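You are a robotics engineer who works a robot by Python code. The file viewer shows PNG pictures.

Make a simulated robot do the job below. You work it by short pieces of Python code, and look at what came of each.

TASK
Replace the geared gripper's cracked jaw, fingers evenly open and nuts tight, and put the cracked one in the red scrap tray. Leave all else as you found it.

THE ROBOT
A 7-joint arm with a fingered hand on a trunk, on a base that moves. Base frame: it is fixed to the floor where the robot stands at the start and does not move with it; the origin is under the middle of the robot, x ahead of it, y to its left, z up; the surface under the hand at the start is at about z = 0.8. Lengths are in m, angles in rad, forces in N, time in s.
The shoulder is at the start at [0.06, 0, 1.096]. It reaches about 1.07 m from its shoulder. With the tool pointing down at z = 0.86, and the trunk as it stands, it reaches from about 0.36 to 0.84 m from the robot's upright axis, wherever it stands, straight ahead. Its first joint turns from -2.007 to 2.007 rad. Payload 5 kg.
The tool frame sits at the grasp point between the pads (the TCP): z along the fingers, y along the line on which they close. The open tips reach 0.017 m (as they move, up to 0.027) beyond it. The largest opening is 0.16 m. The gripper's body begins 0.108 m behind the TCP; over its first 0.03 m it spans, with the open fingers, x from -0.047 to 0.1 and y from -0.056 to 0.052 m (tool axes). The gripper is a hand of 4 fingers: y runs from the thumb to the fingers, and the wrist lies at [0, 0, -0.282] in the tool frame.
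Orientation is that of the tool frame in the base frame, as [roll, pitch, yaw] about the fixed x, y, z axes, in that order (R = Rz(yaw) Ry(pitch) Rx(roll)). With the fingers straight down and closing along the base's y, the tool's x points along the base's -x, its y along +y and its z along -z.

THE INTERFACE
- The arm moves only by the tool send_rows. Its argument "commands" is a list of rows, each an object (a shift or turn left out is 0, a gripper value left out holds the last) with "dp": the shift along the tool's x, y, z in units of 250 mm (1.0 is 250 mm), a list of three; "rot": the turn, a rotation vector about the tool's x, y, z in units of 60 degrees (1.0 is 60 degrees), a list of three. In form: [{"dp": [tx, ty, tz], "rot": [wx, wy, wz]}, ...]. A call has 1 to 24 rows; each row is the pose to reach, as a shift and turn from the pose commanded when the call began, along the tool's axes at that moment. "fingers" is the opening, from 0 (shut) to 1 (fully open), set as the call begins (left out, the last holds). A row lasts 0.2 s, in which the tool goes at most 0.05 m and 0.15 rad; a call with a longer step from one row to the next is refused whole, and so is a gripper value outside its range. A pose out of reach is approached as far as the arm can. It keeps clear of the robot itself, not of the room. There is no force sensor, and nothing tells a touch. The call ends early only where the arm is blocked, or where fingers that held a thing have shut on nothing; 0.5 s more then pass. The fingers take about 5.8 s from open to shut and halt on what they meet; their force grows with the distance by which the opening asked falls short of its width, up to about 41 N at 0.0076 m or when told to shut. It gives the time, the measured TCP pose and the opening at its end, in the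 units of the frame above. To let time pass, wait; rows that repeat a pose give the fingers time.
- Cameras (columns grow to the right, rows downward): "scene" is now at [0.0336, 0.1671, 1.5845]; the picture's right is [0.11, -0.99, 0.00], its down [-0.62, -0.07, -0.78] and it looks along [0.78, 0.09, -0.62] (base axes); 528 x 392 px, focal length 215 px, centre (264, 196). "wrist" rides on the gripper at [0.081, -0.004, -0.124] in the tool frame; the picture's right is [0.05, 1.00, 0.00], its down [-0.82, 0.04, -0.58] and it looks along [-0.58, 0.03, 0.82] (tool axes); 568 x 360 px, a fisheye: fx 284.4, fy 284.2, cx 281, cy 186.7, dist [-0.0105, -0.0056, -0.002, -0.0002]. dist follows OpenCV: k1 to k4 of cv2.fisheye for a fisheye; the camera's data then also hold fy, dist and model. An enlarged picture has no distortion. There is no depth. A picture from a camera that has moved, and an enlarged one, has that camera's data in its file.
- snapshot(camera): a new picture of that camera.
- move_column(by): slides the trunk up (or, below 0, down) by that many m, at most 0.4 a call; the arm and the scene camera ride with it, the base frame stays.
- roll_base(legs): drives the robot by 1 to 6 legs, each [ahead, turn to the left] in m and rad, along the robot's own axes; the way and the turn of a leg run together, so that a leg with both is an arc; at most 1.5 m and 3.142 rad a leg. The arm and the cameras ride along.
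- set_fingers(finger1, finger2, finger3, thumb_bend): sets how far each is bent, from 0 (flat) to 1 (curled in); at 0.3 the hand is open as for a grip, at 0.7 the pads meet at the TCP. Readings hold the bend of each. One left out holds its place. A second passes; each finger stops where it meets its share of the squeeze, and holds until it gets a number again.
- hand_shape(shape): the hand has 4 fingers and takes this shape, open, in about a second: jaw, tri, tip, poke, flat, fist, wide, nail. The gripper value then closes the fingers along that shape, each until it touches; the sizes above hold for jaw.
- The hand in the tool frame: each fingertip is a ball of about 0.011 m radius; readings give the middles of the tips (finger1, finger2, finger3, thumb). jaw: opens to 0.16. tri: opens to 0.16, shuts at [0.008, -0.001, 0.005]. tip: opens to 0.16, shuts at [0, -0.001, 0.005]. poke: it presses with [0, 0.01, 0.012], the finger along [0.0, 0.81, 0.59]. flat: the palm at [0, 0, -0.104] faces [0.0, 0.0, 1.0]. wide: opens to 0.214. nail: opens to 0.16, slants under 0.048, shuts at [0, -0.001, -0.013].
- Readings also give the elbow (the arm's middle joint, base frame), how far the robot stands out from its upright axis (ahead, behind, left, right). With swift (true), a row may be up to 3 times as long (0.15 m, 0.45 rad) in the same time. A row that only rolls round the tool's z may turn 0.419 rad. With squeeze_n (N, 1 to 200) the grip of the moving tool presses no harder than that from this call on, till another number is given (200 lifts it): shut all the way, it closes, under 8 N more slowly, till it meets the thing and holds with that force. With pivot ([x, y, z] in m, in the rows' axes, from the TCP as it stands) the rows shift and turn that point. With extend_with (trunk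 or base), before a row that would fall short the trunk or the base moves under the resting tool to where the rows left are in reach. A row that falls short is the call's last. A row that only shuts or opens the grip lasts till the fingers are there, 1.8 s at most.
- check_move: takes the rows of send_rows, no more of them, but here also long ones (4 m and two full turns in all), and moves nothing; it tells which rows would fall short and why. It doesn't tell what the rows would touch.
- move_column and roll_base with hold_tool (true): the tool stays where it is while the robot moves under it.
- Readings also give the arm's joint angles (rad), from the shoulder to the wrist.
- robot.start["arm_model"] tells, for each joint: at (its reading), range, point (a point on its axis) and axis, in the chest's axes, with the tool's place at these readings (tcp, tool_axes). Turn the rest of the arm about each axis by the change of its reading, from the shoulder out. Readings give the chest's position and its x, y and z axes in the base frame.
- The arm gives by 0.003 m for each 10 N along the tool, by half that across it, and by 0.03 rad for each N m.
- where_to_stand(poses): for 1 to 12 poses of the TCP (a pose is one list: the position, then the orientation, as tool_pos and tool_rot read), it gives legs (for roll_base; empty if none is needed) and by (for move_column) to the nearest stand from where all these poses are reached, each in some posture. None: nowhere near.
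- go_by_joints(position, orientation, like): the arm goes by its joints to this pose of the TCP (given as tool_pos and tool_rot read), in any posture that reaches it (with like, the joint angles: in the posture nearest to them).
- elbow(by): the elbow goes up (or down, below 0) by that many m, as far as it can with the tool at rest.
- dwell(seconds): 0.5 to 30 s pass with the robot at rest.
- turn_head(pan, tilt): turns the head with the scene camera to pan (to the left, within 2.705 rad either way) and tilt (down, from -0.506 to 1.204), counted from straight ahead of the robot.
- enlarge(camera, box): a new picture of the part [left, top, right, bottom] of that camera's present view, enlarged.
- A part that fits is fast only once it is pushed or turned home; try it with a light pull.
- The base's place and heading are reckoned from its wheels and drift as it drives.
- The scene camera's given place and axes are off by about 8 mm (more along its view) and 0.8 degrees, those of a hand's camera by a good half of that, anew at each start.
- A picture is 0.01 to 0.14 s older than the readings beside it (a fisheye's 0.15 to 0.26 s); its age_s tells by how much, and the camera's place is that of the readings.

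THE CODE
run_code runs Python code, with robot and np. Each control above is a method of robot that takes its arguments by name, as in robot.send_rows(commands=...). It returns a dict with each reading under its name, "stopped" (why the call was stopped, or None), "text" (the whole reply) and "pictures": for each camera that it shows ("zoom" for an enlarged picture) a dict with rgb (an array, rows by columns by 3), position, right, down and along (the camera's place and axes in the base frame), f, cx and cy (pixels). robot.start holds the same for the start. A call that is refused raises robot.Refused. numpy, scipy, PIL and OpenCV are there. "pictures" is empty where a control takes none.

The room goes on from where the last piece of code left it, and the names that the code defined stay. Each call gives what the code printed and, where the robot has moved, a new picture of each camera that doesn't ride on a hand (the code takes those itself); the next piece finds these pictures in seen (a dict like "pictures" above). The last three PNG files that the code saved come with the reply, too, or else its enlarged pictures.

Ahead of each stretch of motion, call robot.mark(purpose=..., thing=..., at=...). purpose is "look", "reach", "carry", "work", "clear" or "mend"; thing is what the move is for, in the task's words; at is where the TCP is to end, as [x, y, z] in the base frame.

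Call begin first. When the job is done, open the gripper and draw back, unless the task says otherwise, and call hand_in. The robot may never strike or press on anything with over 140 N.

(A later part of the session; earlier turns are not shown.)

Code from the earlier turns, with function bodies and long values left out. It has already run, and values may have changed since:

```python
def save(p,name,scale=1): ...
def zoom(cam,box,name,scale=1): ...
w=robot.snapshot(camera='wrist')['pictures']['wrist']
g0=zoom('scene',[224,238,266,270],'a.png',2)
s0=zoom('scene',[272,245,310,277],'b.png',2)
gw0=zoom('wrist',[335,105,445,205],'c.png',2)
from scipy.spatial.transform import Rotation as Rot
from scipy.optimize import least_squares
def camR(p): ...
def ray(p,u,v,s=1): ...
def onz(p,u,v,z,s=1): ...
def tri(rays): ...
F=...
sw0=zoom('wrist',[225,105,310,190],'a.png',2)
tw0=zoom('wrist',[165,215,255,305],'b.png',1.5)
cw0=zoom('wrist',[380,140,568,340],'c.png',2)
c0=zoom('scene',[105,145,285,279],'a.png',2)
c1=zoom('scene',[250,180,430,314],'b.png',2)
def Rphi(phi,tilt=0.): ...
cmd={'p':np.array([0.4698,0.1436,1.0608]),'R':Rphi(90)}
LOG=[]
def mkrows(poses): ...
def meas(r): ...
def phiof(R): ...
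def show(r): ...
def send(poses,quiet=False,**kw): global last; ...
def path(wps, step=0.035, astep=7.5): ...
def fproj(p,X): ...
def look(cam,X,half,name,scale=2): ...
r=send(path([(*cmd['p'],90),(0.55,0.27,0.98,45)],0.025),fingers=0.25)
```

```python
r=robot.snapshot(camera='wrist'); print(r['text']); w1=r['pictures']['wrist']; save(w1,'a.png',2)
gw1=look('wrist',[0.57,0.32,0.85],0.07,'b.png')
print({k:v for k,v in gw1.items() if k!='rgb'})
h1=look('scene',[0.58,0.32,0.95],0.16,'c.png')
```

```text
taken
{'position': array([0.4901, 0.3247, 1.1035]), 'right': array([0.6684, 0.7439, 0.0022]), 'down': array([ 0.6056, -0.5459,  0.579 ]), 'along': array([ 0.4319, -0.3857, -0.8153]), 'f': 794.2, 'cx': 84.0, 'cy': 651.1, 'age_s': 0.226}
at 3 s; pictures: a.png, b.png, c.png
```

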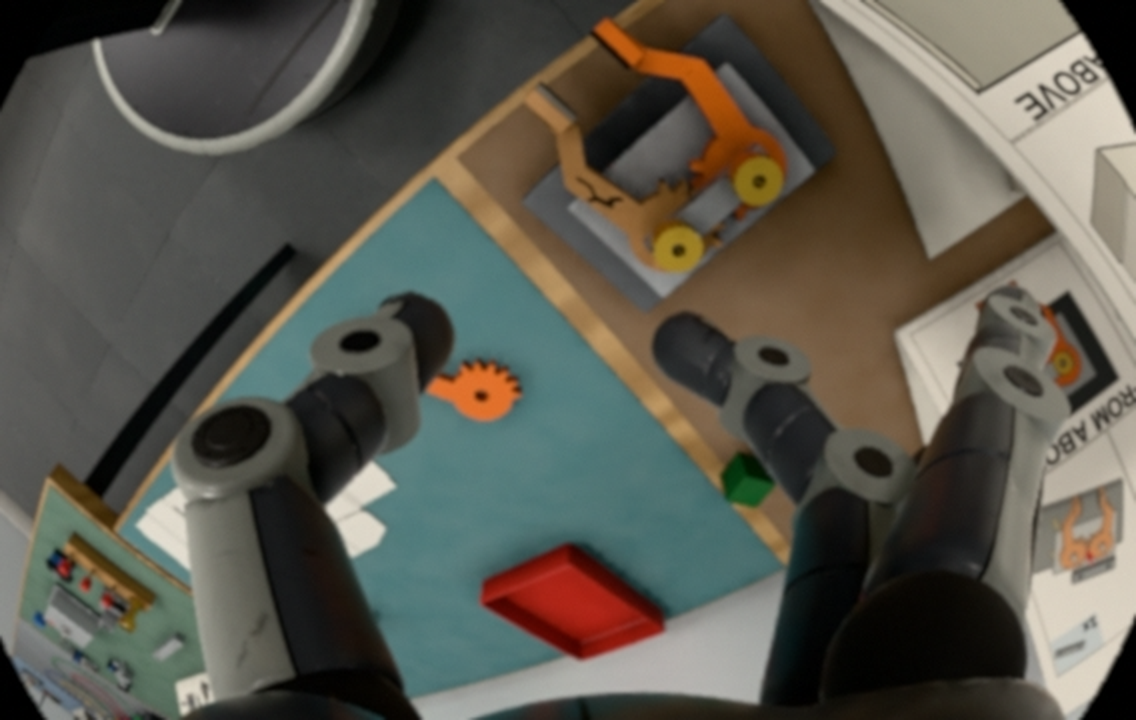

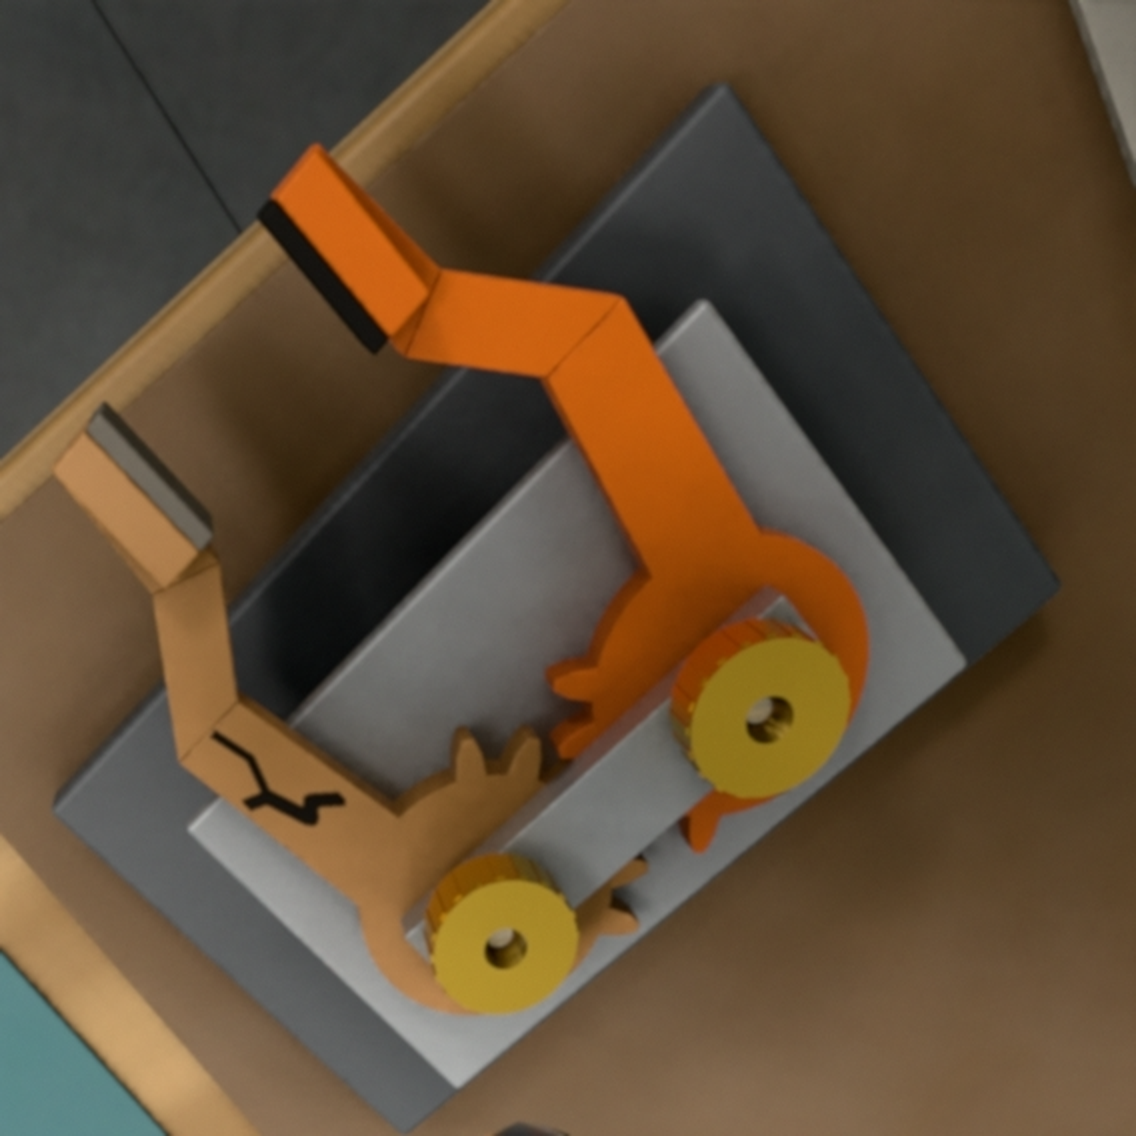

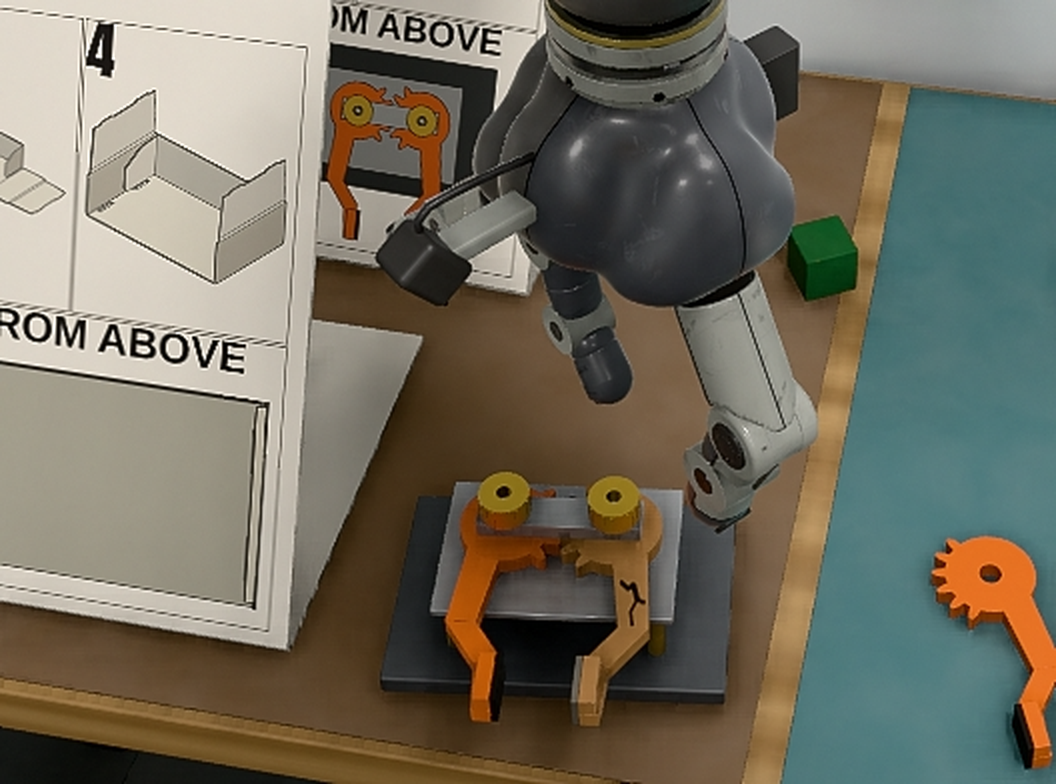

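```python
r=robot.snapshot(camera='wrist'); print(r.keys()); w1=r['pictures']['wrist']; save(w1,'a.png',2)
print({k:v for k,v in w1.items() if k!='rgb'})
gw1b=look('wrist',[0.57,0.32,0.85],0.07,'b.png')
f1=zoom('wrist',[190,110,380,260],'c.png',2)
for p,r in ((w,robot.start),(w1,last)):
    P,R=meas(r); print(R.T@(p['position']-P), R.T@camR(p))
```

```text
dict_keys(['stopped', 'text', 'taken', 'pictures'])
{'position': array([0.4901, 0.3247, 1.1035]), 'right': array([0.6684, 0.7439, 0.0022]), 'down': array([ 0.6056, -0.5459,  0.579 ]), 'along': array([ 0.4319, -0.3857, -0.8153]), 'f': 284.4, 'cx': 281.0, 'cy': 186.7, 'fy': 284.2, 'dist': array([-0.0105, -0.0056, -0.002 , -0.0002]), 'model': 'fisheye', 'age_s': 0.226}
[ 0.0821 -0.0051 -0.1245] [[ 0.0495 -0.8148 -0.5776]
 [ 0.9988  0.0411  0.0276]
 [ 0.0012 -0.5783  0.8158]]
[ 0.0818 -0.003  -0.1247] [[ 0.0515 -0.8154 -0.5765]
 [ 0.9987  0.0387  0.0346]
 [-0.0059 -0.5775  0.8163]]
at 3 s; pictures: a.png, b.png, c.png
```

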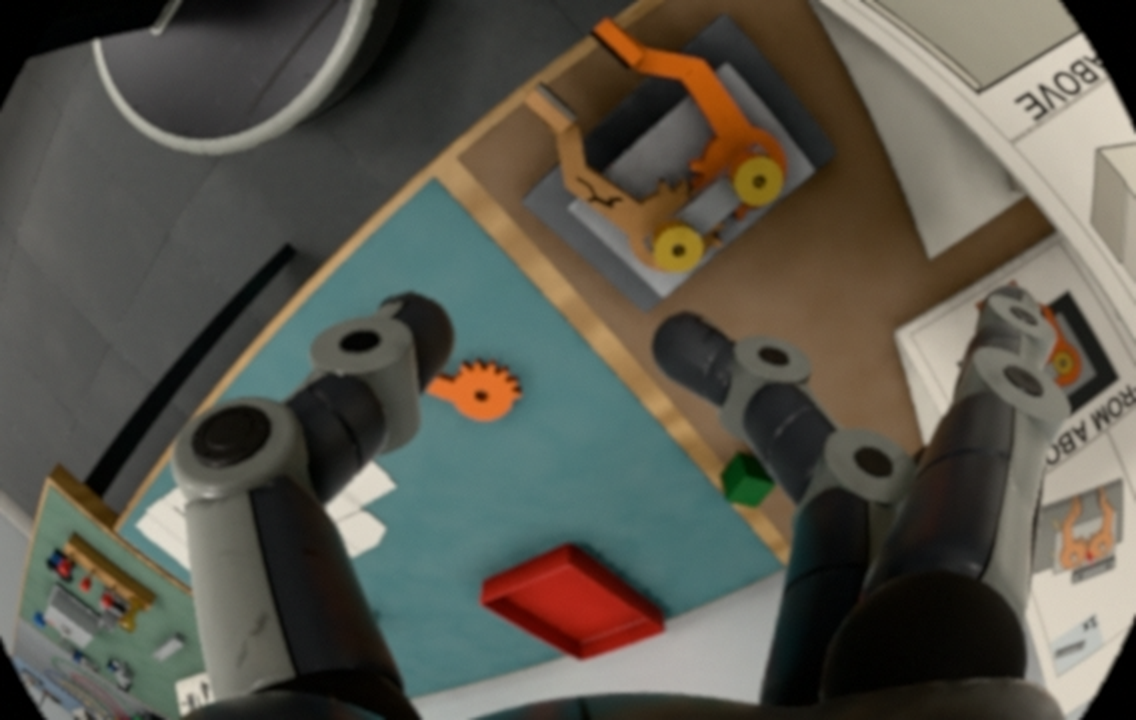

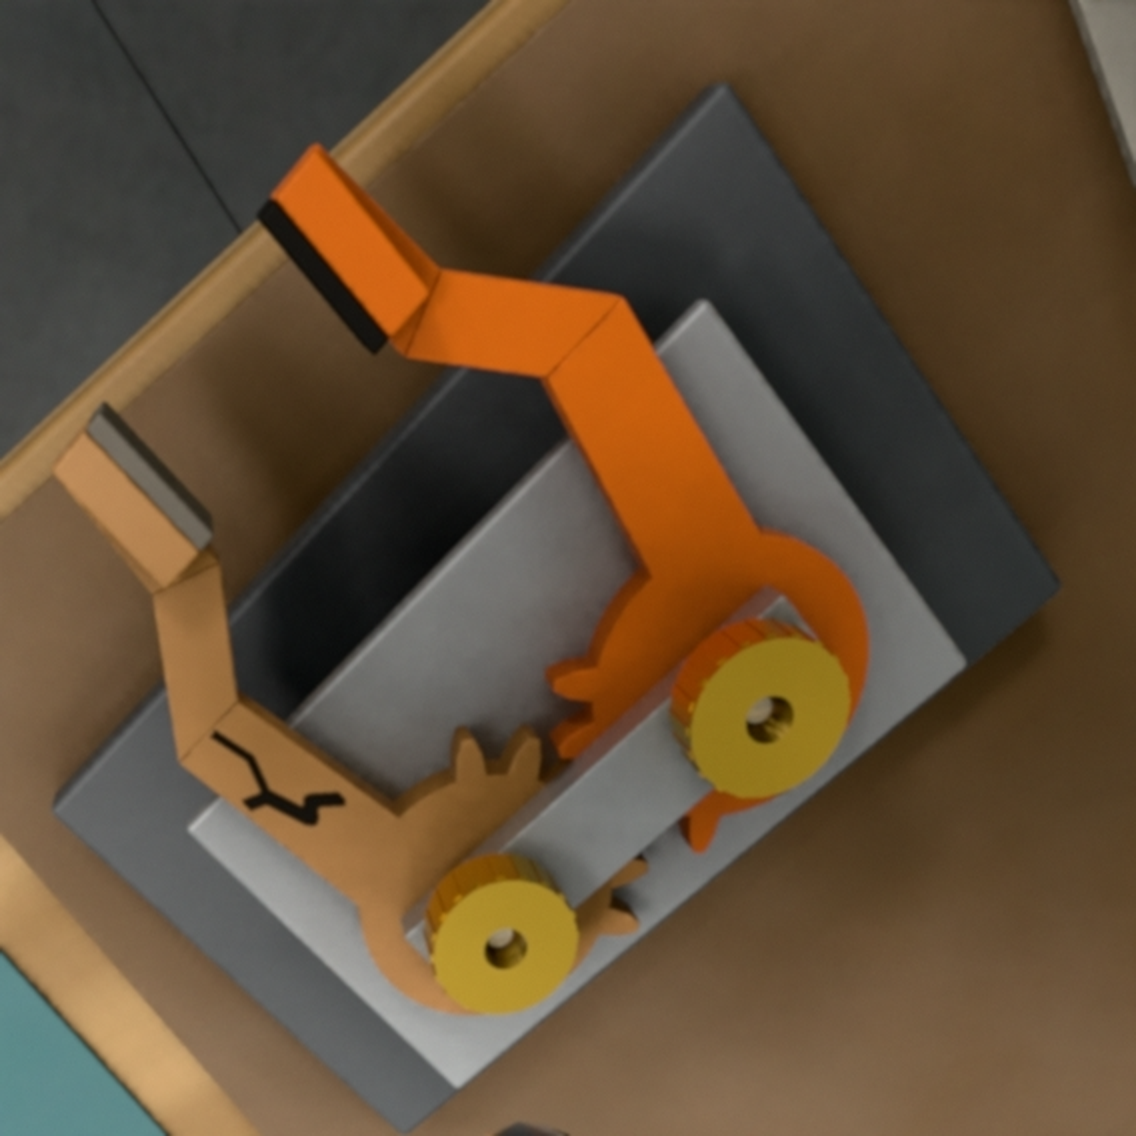

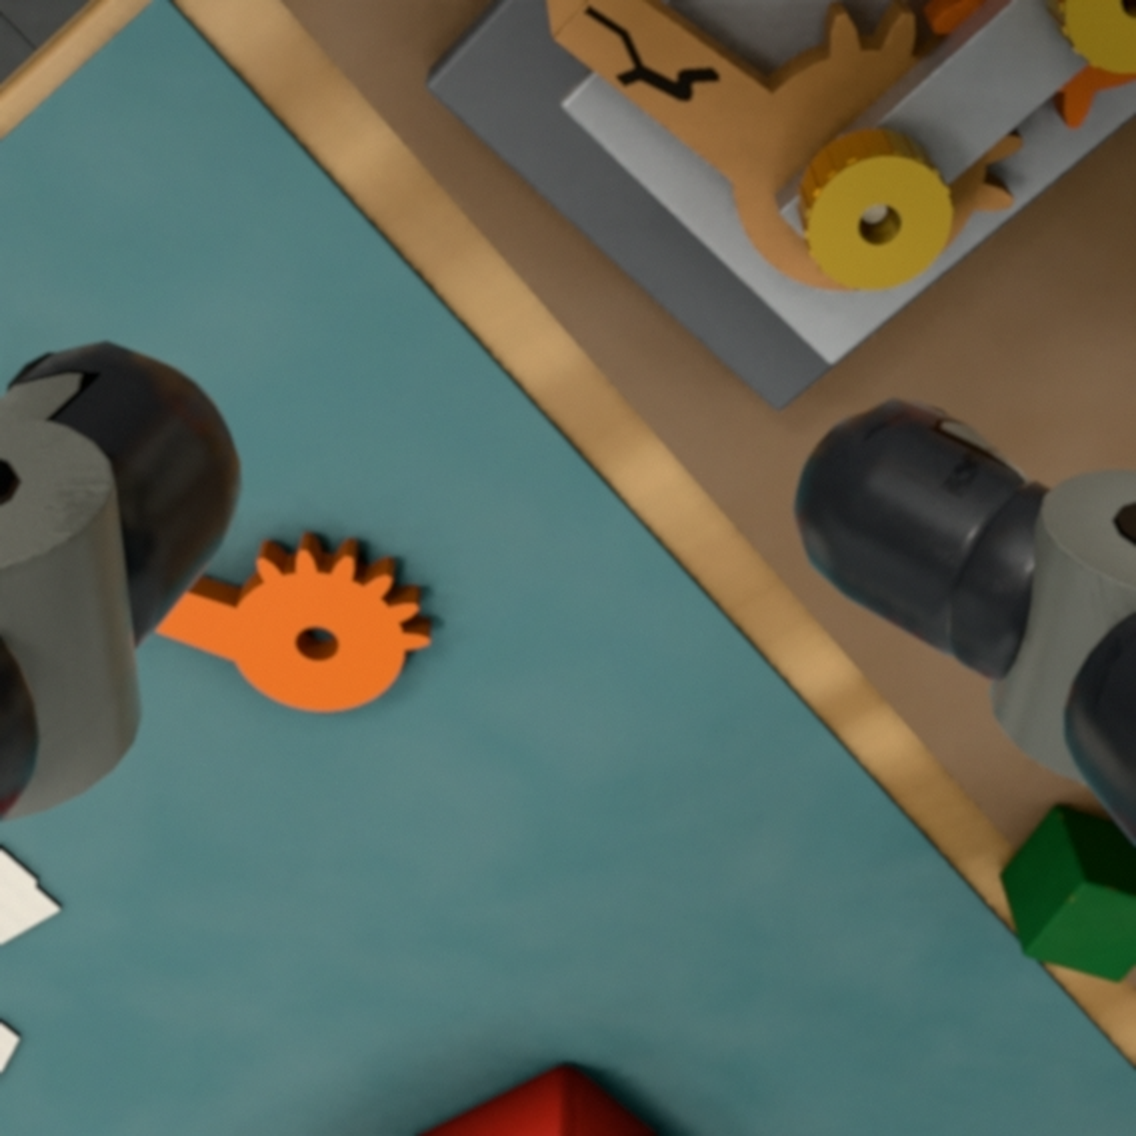

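```python
OBS={}  # name -> list of (picture,u,v)
def add(p,d,s=2):
    for k,(u,v) in d.items(): OBS.setdefault(k,[]).append((p,u/s,v/s))
add(g0,{k:v[0] for k,v in F.items()}); add(gw0,{k:v[1] for k,v in F.items()})
add(g0,{'nutL':(341,158),'plateBL':(219,131),'baseBL':(124,169),'baseFL':(26,634),'elbowRout':(712,507)})
add(gw0,{'plateBR':(238,887),'baseBR':(69,862),'elbowRout':(385,502)})
add(s0,{'hole':(461,195),'sOut':(645,432),'sIn':(573,442)}); add(sw0,{'hole':(614,870),'sOut':(342,524),'sIn':(451,500)})
add(gw1,{'nutR':(506,948),'nutL':(770,719),'plateFR':(187,828),'plateFL':(705,298),'plateBL':(967,662),'plateBR':(458,1089),'baseFR':(53,806),'baseFL':(724,84),'baseBL':(1061,583),'baseBR':(406,1132),
 'crack':(267,797),'elbowRin':(239,703),'elbowRout':(180,762),'elbowLout':(622,296),'elbowLin':(546,378),'tipLtop':(315,146),'tipRtop':(53,469)})
add(f1,{'hole':(317,644)})
for k,o in OBS.items():
    rs=[ray(*a) for a in o if a[0]['position'][2]<1.4]
    if len(rs)>1: x,e=tri(rs); print(k,x,np.array(e))
```

```text
nutR [0.5953 0.2995 0.8744] [0.0013 0.0013]
plateFR [0.5569 0.2691 0.8447] [0.0011 0.0011]
plateFL [0.5486 0.3708 0.8481] [0.001 0.001]
baseFR [0.5461 0.2459 0.8094] [0.0015 0.0015]
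crack [0.5585 0.284  0.8543] [0.0017 0.0017]
elbowRin [0.5449 0.2899 0.8535] [0.0017 0.0017]
elbowLout [0.5393 0.3617 0.8542] [0.0014 0.0014]
elbowLin [0.5402 0.3489 0.8542] [0.0016 0.0016]
tipLtop [0.4992 0.3411 0.8614] [0.0014 0.0014]
tipRtop [0.5029 0.2922 0.8608] [0.0016 0.0016]
elbowRout [0.5457 0.2773 0.8534] [0.0016 0.0016]
plateBR [0.6252 0.2741 0.8455] [0.0013 0.0013]
baseBR [0.6442 0.2533 0.8117] [0.0012 0.0012]
hole [0.6236 0.1342 0.8083] [0.0016 0.0016]
at 3 s; pictures: none, as the robot has not moved
```

```python
r=send(path([(*cmd['p'],45),(0.588,0.292,0.935,-45)],0.025,8.4))
gw2=look('wrist',[0.57,0.32,0.85],0.07,'b.png')
w2=robot.snapshot(camera='wrist')['pictures']['wrist']; save(w2,'a.png',2)
P,R=meas(r); print(R.T@(w2['position']-P), R.T@camR(w2))
print(cmd['R'].T@(w2['position']-cmd['p']), cmd['R'].T@camR(w2))
h2=look('scene',[0.58,0.32,0.95],0.16,'c.png')
```

```text
t 5.8 pos [0.5887 0.2916 0.9333] cmd [0.588 0.292 0.935] phi -45.1 rerr [-0.22  0.35 -0.08] gap 0.0394 stop None
   q [-0.564, 0.6, -0.082, 1.536, -0.274, 1.19, 0.929] tips [0.0004, 0.0311, 0.0054] [0.0006, -0.0317, 0.0037] bend [0.02, 0.6, 0.02, 0.6]
[ 0.0811 -0.0051 -0.1259] [[ 0.0516 -0.8167 -0.5748]
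 [ 0.9987  0.0406  0.0319]
 [-0.0027 -0.5757  0.8177]]
[ 0.0822 -0.004  -0.1236] [[ 0.0502 -0.8127 -0.5806]
 [ 0.9987  0.0404  0.0298]
 [-0.0008 -0.5813  0.8137]]
at 6 s; pictures: scene, b.png, a.png, c.png
```

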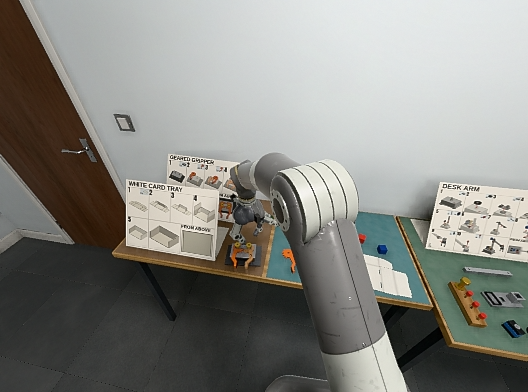

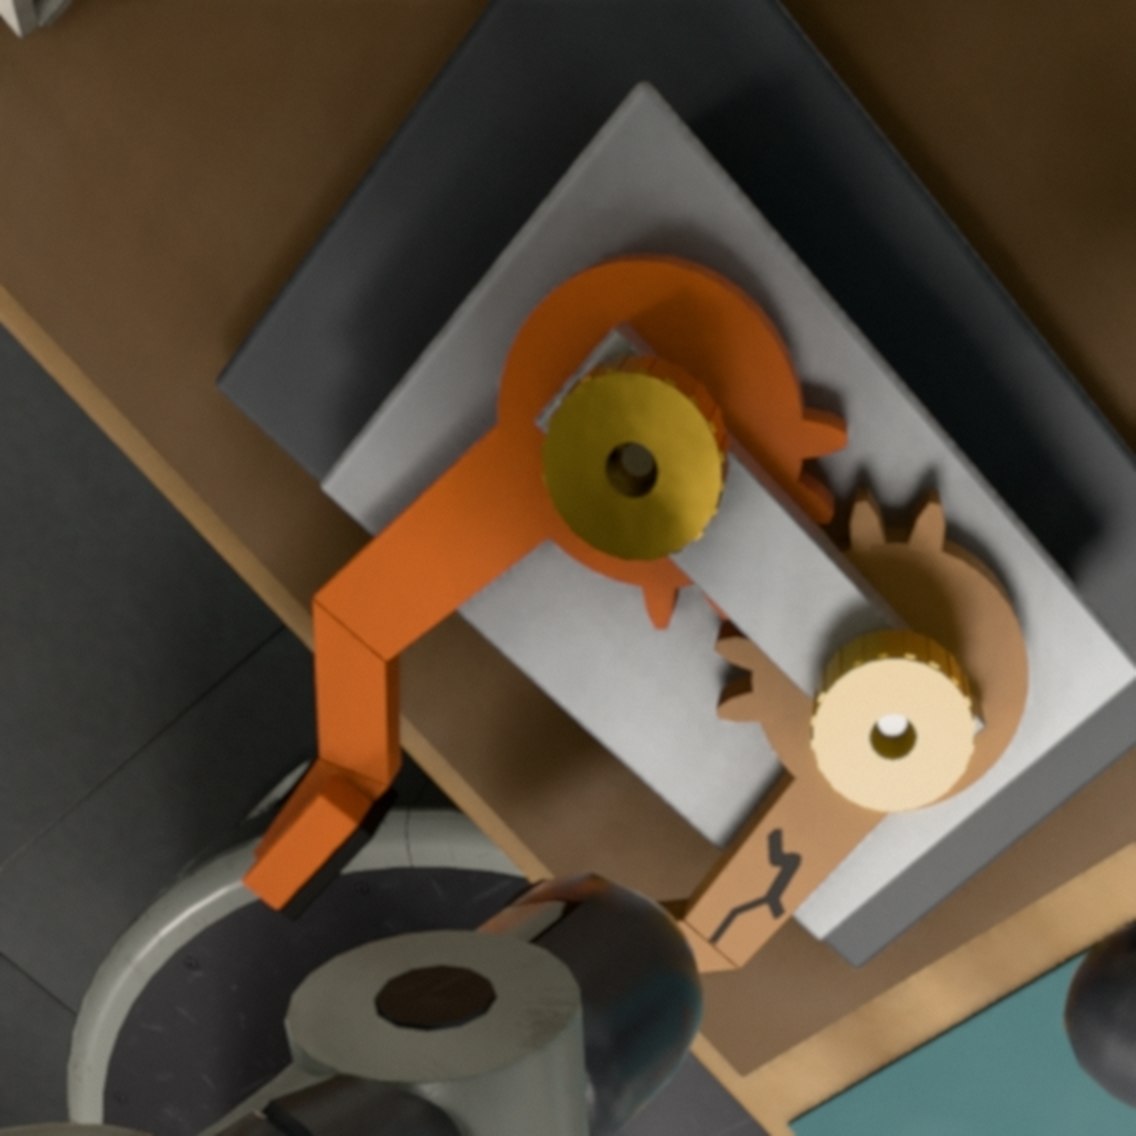

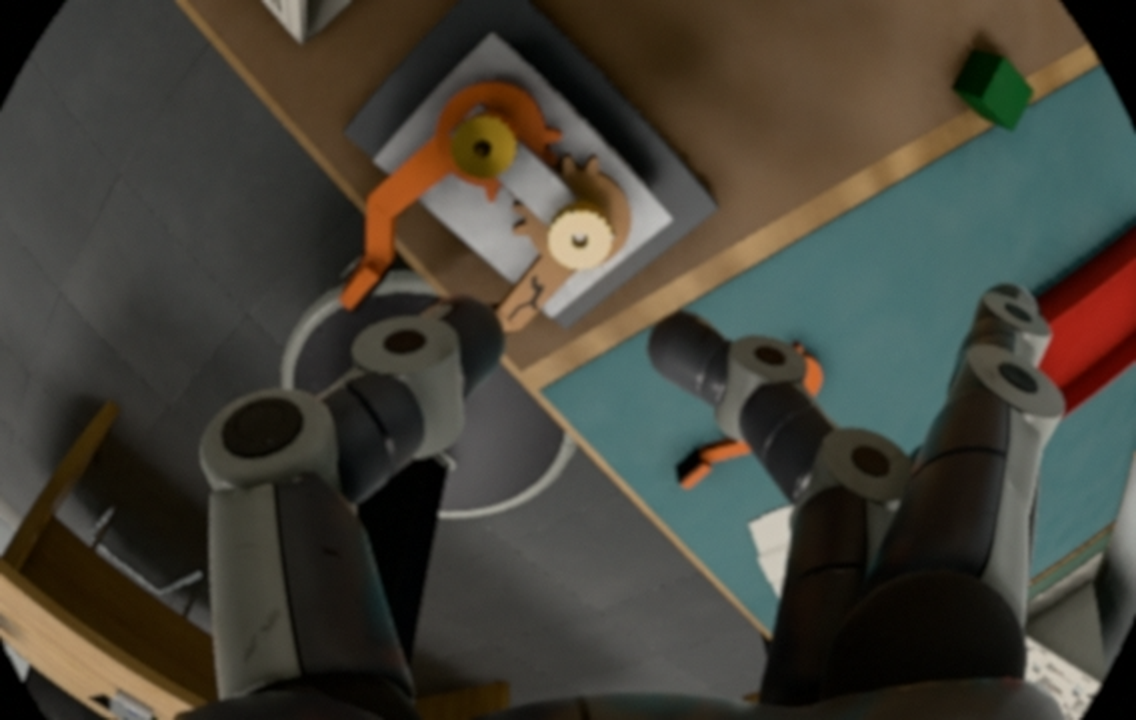

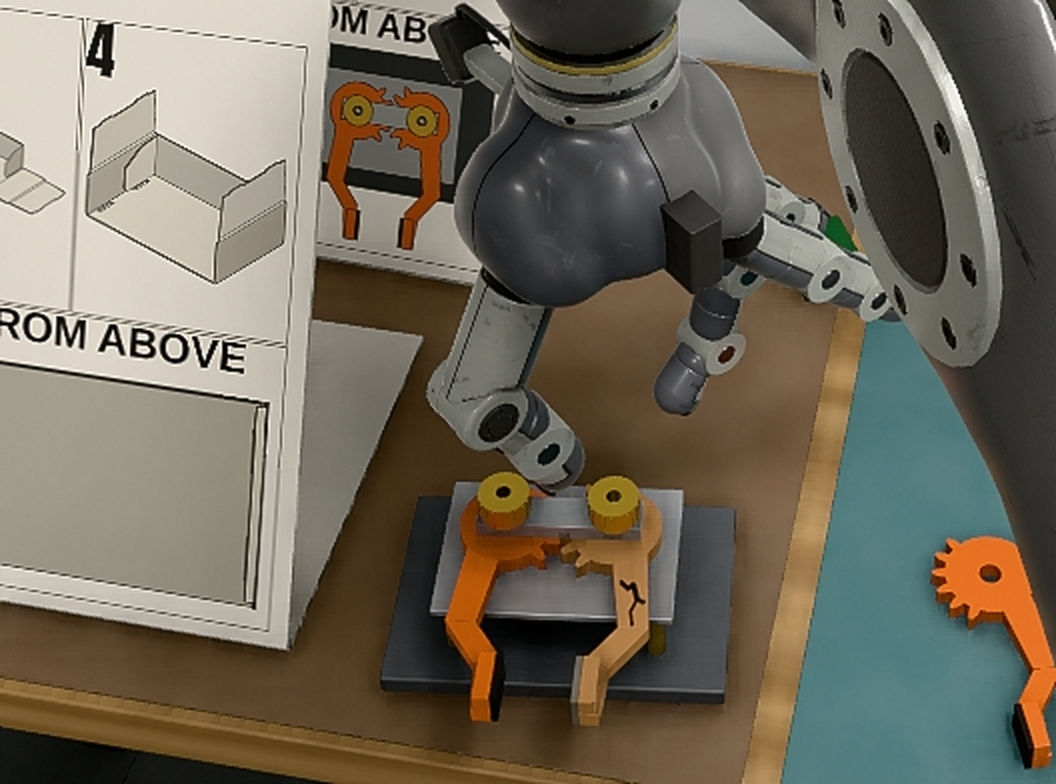

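```python
add(gw2,{'nutR':(893,736),'nutL':(631,469),'plateFR':(821,940),'plateFL':(321,487),'plateBL':(644,83),'plateBR':(1137,671),'baseFR':(858,968),'baseFL':(215,384),
 'crack':(769,899),'elbowRin':(686,921),'elbowRout':(739,967),'elbowLout':(313,599),'elbowLin':(386,660),'tipLtop':(243,881)})
f2=zoom('wrist',[160,110,420,270],'a.png',2)
hs2=look('scene',[0.588,0.292,0.94],0.055,'b.png')
def isw(p): return p['position'][2]<1.4
def key(p): return tuple(np.round(p['position'],4))+tuple(np.round(p['along'],4))
CAL={}
def corr(p,cal=None):
    cal=cal or CAL
    e=cal['w'] if isw(p) else cal['s']; R=camR(p)
    d=cal['v'].get(key(p),np.zeros(6))
    pos=p['position']+R@e[:3]+d[:3]; R2=Rot.from_rotvec(d[3:]).as_matrix()@R@Rot.from_rotvec(e[3:]).as_matrix()
    q=dict(p); q.update(position=pos,right=R2[:,0],down=R2[:,1],along=R2[:,2]); return q
def BA(sp=0.0003,sr=0.001,verbose=True):
    names=[k for k,o in OBS.items() if len({key(a[0]) for a in o})>1]
    keys=sorted({key(a[0]) for k in names for a in OBS[k]})
    X0=np.array([tri([ray(*a) for a in OBS[k]])[0] for k in names])
    ob=[(i,keys.index(key(p)),p,u,v) for i,k in enumerate(names) for p,u,v in OBS[k]]
    pi=np.array([o[0] for o in ob]); vi=np.array([o[1] for o in ob])
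    uv=np.array([[(u-p['cx'])/p['f'],(v-p['cy'])/p['f']] for _,_,p,u,v in ob]); fs=np.array([min(o[2]['f'],1700) for o in ob])
    pv={o[1]:o[2] for o in ob}; P0=np.array([pv[i]['position'] for i in range(len(keys))]); R0=np.array([camR(pv[i]) for i in range(len(keys))]); W=np.array([isw(pv[i]) for i in range(len(keys))])
    n=len(keys)
    def res(x):
        ew,es=x[:6],x[6:12]; d=x[12:12+6*n].reshape(n,6); X=x[12+6*n:].reshape(-1,3)
        e=np.where(W[:,None],ew,es)
        P=P0+np.einsum('nij,nj->ni',R0,e[:,:3])+d[:,:3]; R=Rot.from_rotvec(d[:,3:]).as_matrix()@R0@Rot.from_rotvec(e[:,3:]).as_matrix()
        c=np.einsum('nji,nj->ni',R[vi],X[pi]-P[vi]); r=(c[:,:2]/c[:,2:]-uv)*fs[:,None]/0.8
        return np.r_[r.ravel(),ew[:3]/0.004,ew[3:]/0.008,es[:3]/0.008,es[3:]/0.014,(d[:,:3]/sp).ravel(),(d[:,3:]/sr).ravel()]
    s=least_squares(res,np.r_[np.zeros(12+6*n),X0.ravel()],loss='soft_l1',f_scale=2,x_scale=0.001)
    x=s.x; CAL.update(w=x[:6],s=x[6:12],v=dict(zip(keys,x[12:12+6*n].reshape(n,6))))
    sd=np.sqrt(np.diag(np.linalg.inv(s.jac.T@s.jac)))
    PT=dict(zip(names,x[12+6*n:].reshape(-1,3))); r=s.fun[:2*len(ob)].reshape(-1,2)
    print('wrist',x[:6]*1000,'+-',sd[:6]*1000,'\nscene',x[6:12]*1000,'rms',np.sqrt((r**2).mean()))
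    if verbose:
        for k in keys: print(np.array(k[:3]),(CAL['v'][k]*1000).round(2))
        for i,k in enumerate(names): print(k,PT[k],(sd[12+6*n+3*i:][:3]*1000).round(1),np.abs(r[pi==i]).max().round(1))
    return PT
PT=BA()
```

```text
wrist [ -4.6381   0.4125   1.4271   7.7379  -4.5277 -10.2009] +- [0.8611 2.3665 3.0616 3.4431 2.8172 4.284 ] 
scene [-1.7673 -2.569  -1.9062 -5.1095 -1.1938 -6.105 ] rms 0.9042270235901928
[0.0336 0.1671 1.5845] [-0.    0.    0.   -0.02  0.02  0.02]
[0.3878 0.1396 1.1852] [-0.17 -0.09 -0.07 -0.33  0.89 -0.06]
[0.4901 0.3247 1.1035] [ 0.27  0.01 -0.52  0.15 -0.44 -5.23]
[0.6433 0.3529 1.0586] [-0.08  0.08  0.7  -0.21  0.54 31.82]
nutR [0.5936 0.294  0.8676] [0.5 0.5 4.1] 1.4
plateFR [0.5541 0.2632 0.8388] [0.5 0.5 4.2] 1.3
plateFL [0.5466 0.367  0.8383] [0.8 0.9 4.2] 1.9
baseFR [0.5427 0.2395 0.8049] [0.5 0.5 4.3] 3.3
crack [0.556  0.2784 0.8478] [0.5 0.5 4.1] 2.3
elbowRin [0.5422 0.2841 0.8471] [0.5 0.6 4.1] 1.4
elbowLout [0.5368 0.3573 0.8463] [0.8 0.9 4.2] 0.6
elbowLin [0.5379 0.3444 0.8463] [0.7 0.8 4.2] 1.2
tipLtop [0.4962 0.3363 0.8542] [0.8 0.9 4.1] 1.8
tipRtop [0.4998 0.2862 0.8553] [0.6 0.7 4.1] 1.5
nutL [0.5905 0.342  0.8675] [0.7 0.7 4.1] 1.3
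plateBL [0.6163 0.3718 0.838 ] [0.9 0.9 4.3] 3.5
baseBL [0.6306 0.3966 0.8057] [2.  1.4 5.6] 0.1
baseFL [0.5323 0.3893 0.8051] [0.9 1.1 4.3] 1.5
elbowRout [0.5431 0.2715 0.8471] [0.5 0.5 4.1] 1.5
plateBR [0.6229 0.2684 0.8391] [0.5 0.5 4.2] 1.5
baseBR [0.6424 0.2472 0.8045] [0.7 0.5 4.4] 0.2
hole [0.621  0.1272 0.8034] [0.9 0.5 4.4] 1.0
sOut [0.5801 0.0937 0.7964] [2.2 0.7 5.9] 0.0
sIn [0.5754 0.1065 0.7982] [2.  0.6 5.7] 0.7
at 6 s; pictures: a.png, b.png
```

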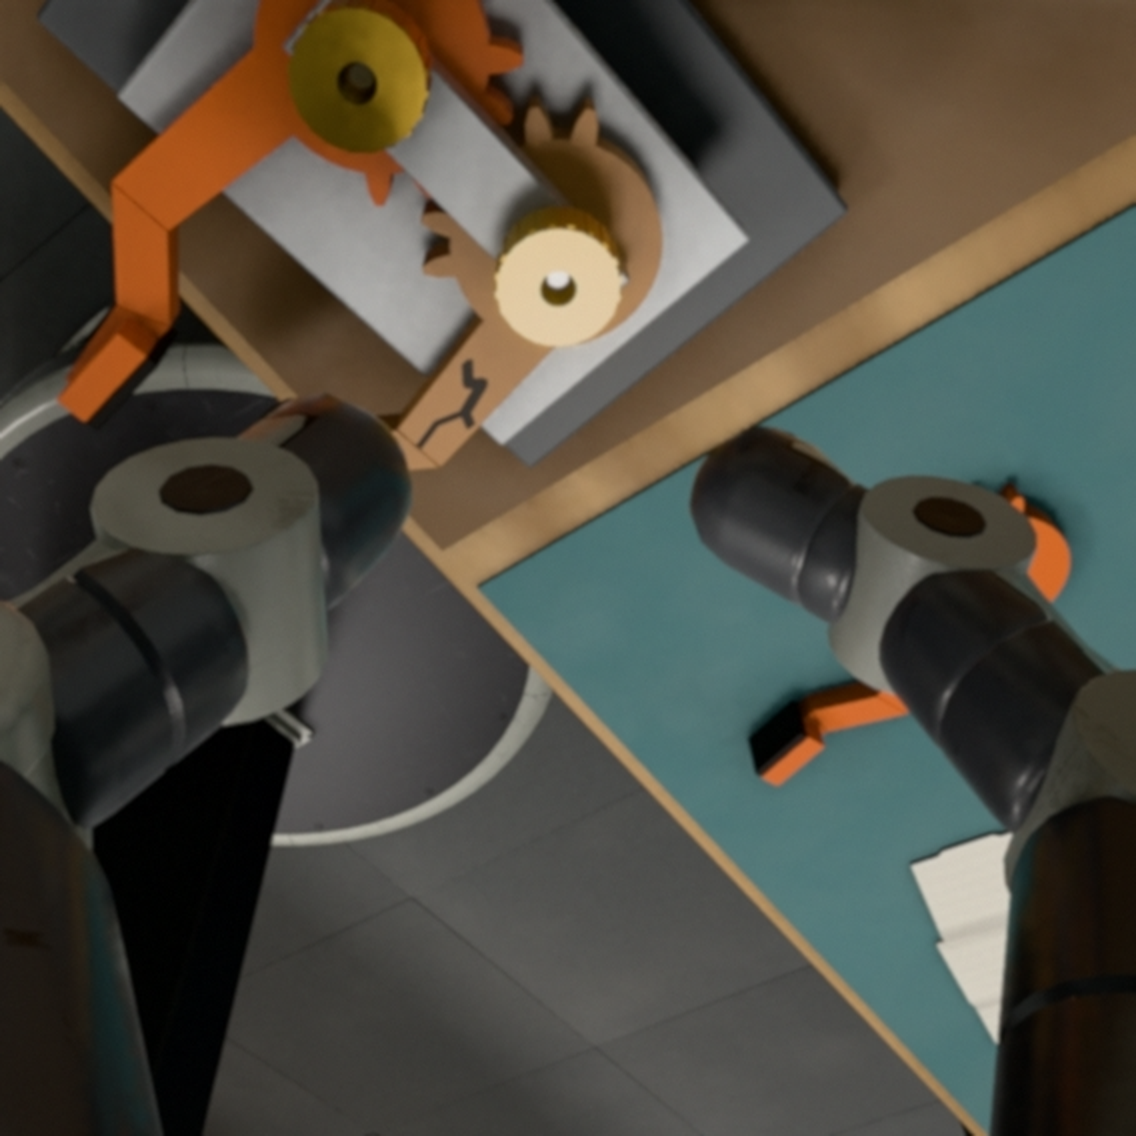

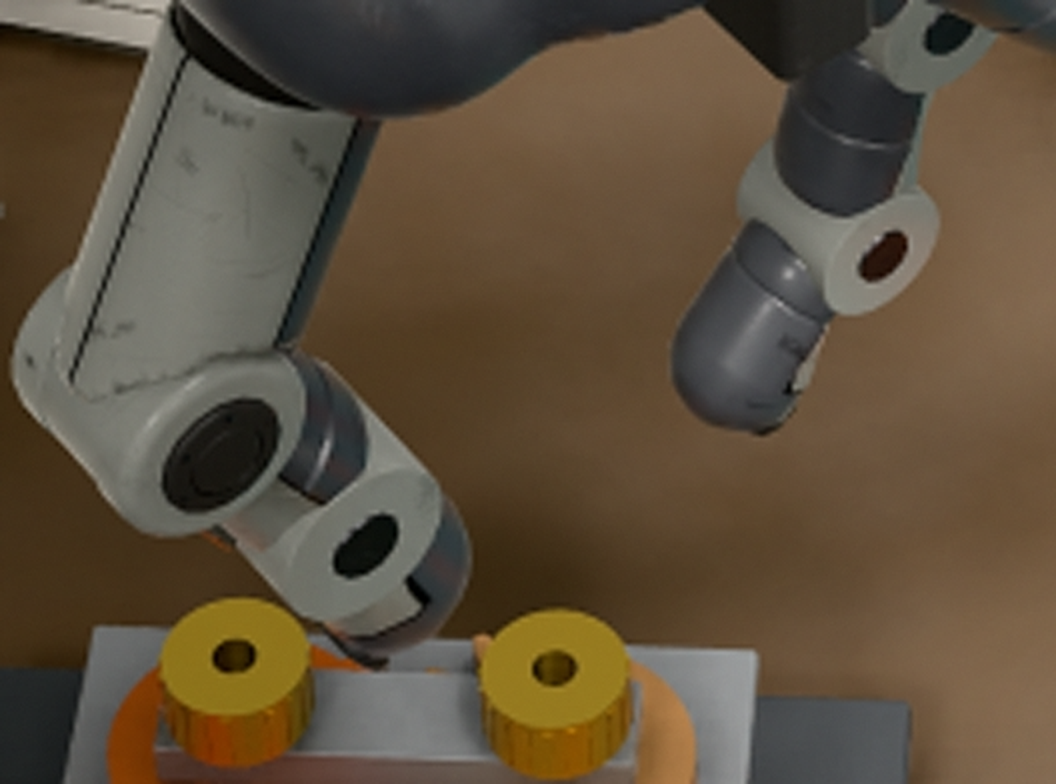

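```python
def rest(s=0.5):
    global last
    r=robot.dwell(seconds=s); last=r; LOG.append((cmd['p'].copy(),cmd['R'].copy(),{k:v for k,v in r.items() if k!='pictures'})); show(r); return r
r=rest()
gw2b=look('wrist',[0.57,0.32,0.85],0.07,'b.png')
f2b=zoom('wrist',[160,110,420,270],'a.png',2)
P,R=meas(r); print(R.T@(f2b['position']-P), R.T@camR(f2b))
print(cmd['R'].T@(f2b['position']-cmd['p']), cmd['R'].T@camR(f2b))
```

```text
t 6.3 pos [0.5884 0.2919 0.9337] cmd [0.588 0.292 0.935] phi -44.9 rerr [-0.23  0.18  0.09] gap 0.0394 stop None
   q [-0.562, 0.6, -0.08, 1.538, -0.274, 1.187, 0.927] tips [0.0004, 0.0311, 0.0054] [0.0006, -0.0317, 0.0037] bend [0.02, 0.6, 0.02, 0.6]
[ 0.0809 -0.0048 -0.1246] [[ 0.0523 -0.8154 -0.5765]
 [ 0.9986  0.0423  0.0307]
 [-0.0006 -0.5773  0.8165]]
[ 0.0817 -0.0047 -0.1229] [[ 0.0539 -0.8125 -0.5805]
 [ 0.9985  0.0433  0.0321]
 [-0.0009 -0.5814  0.8136]]
at 6 s; pictures: scene, b.png, a.png
```

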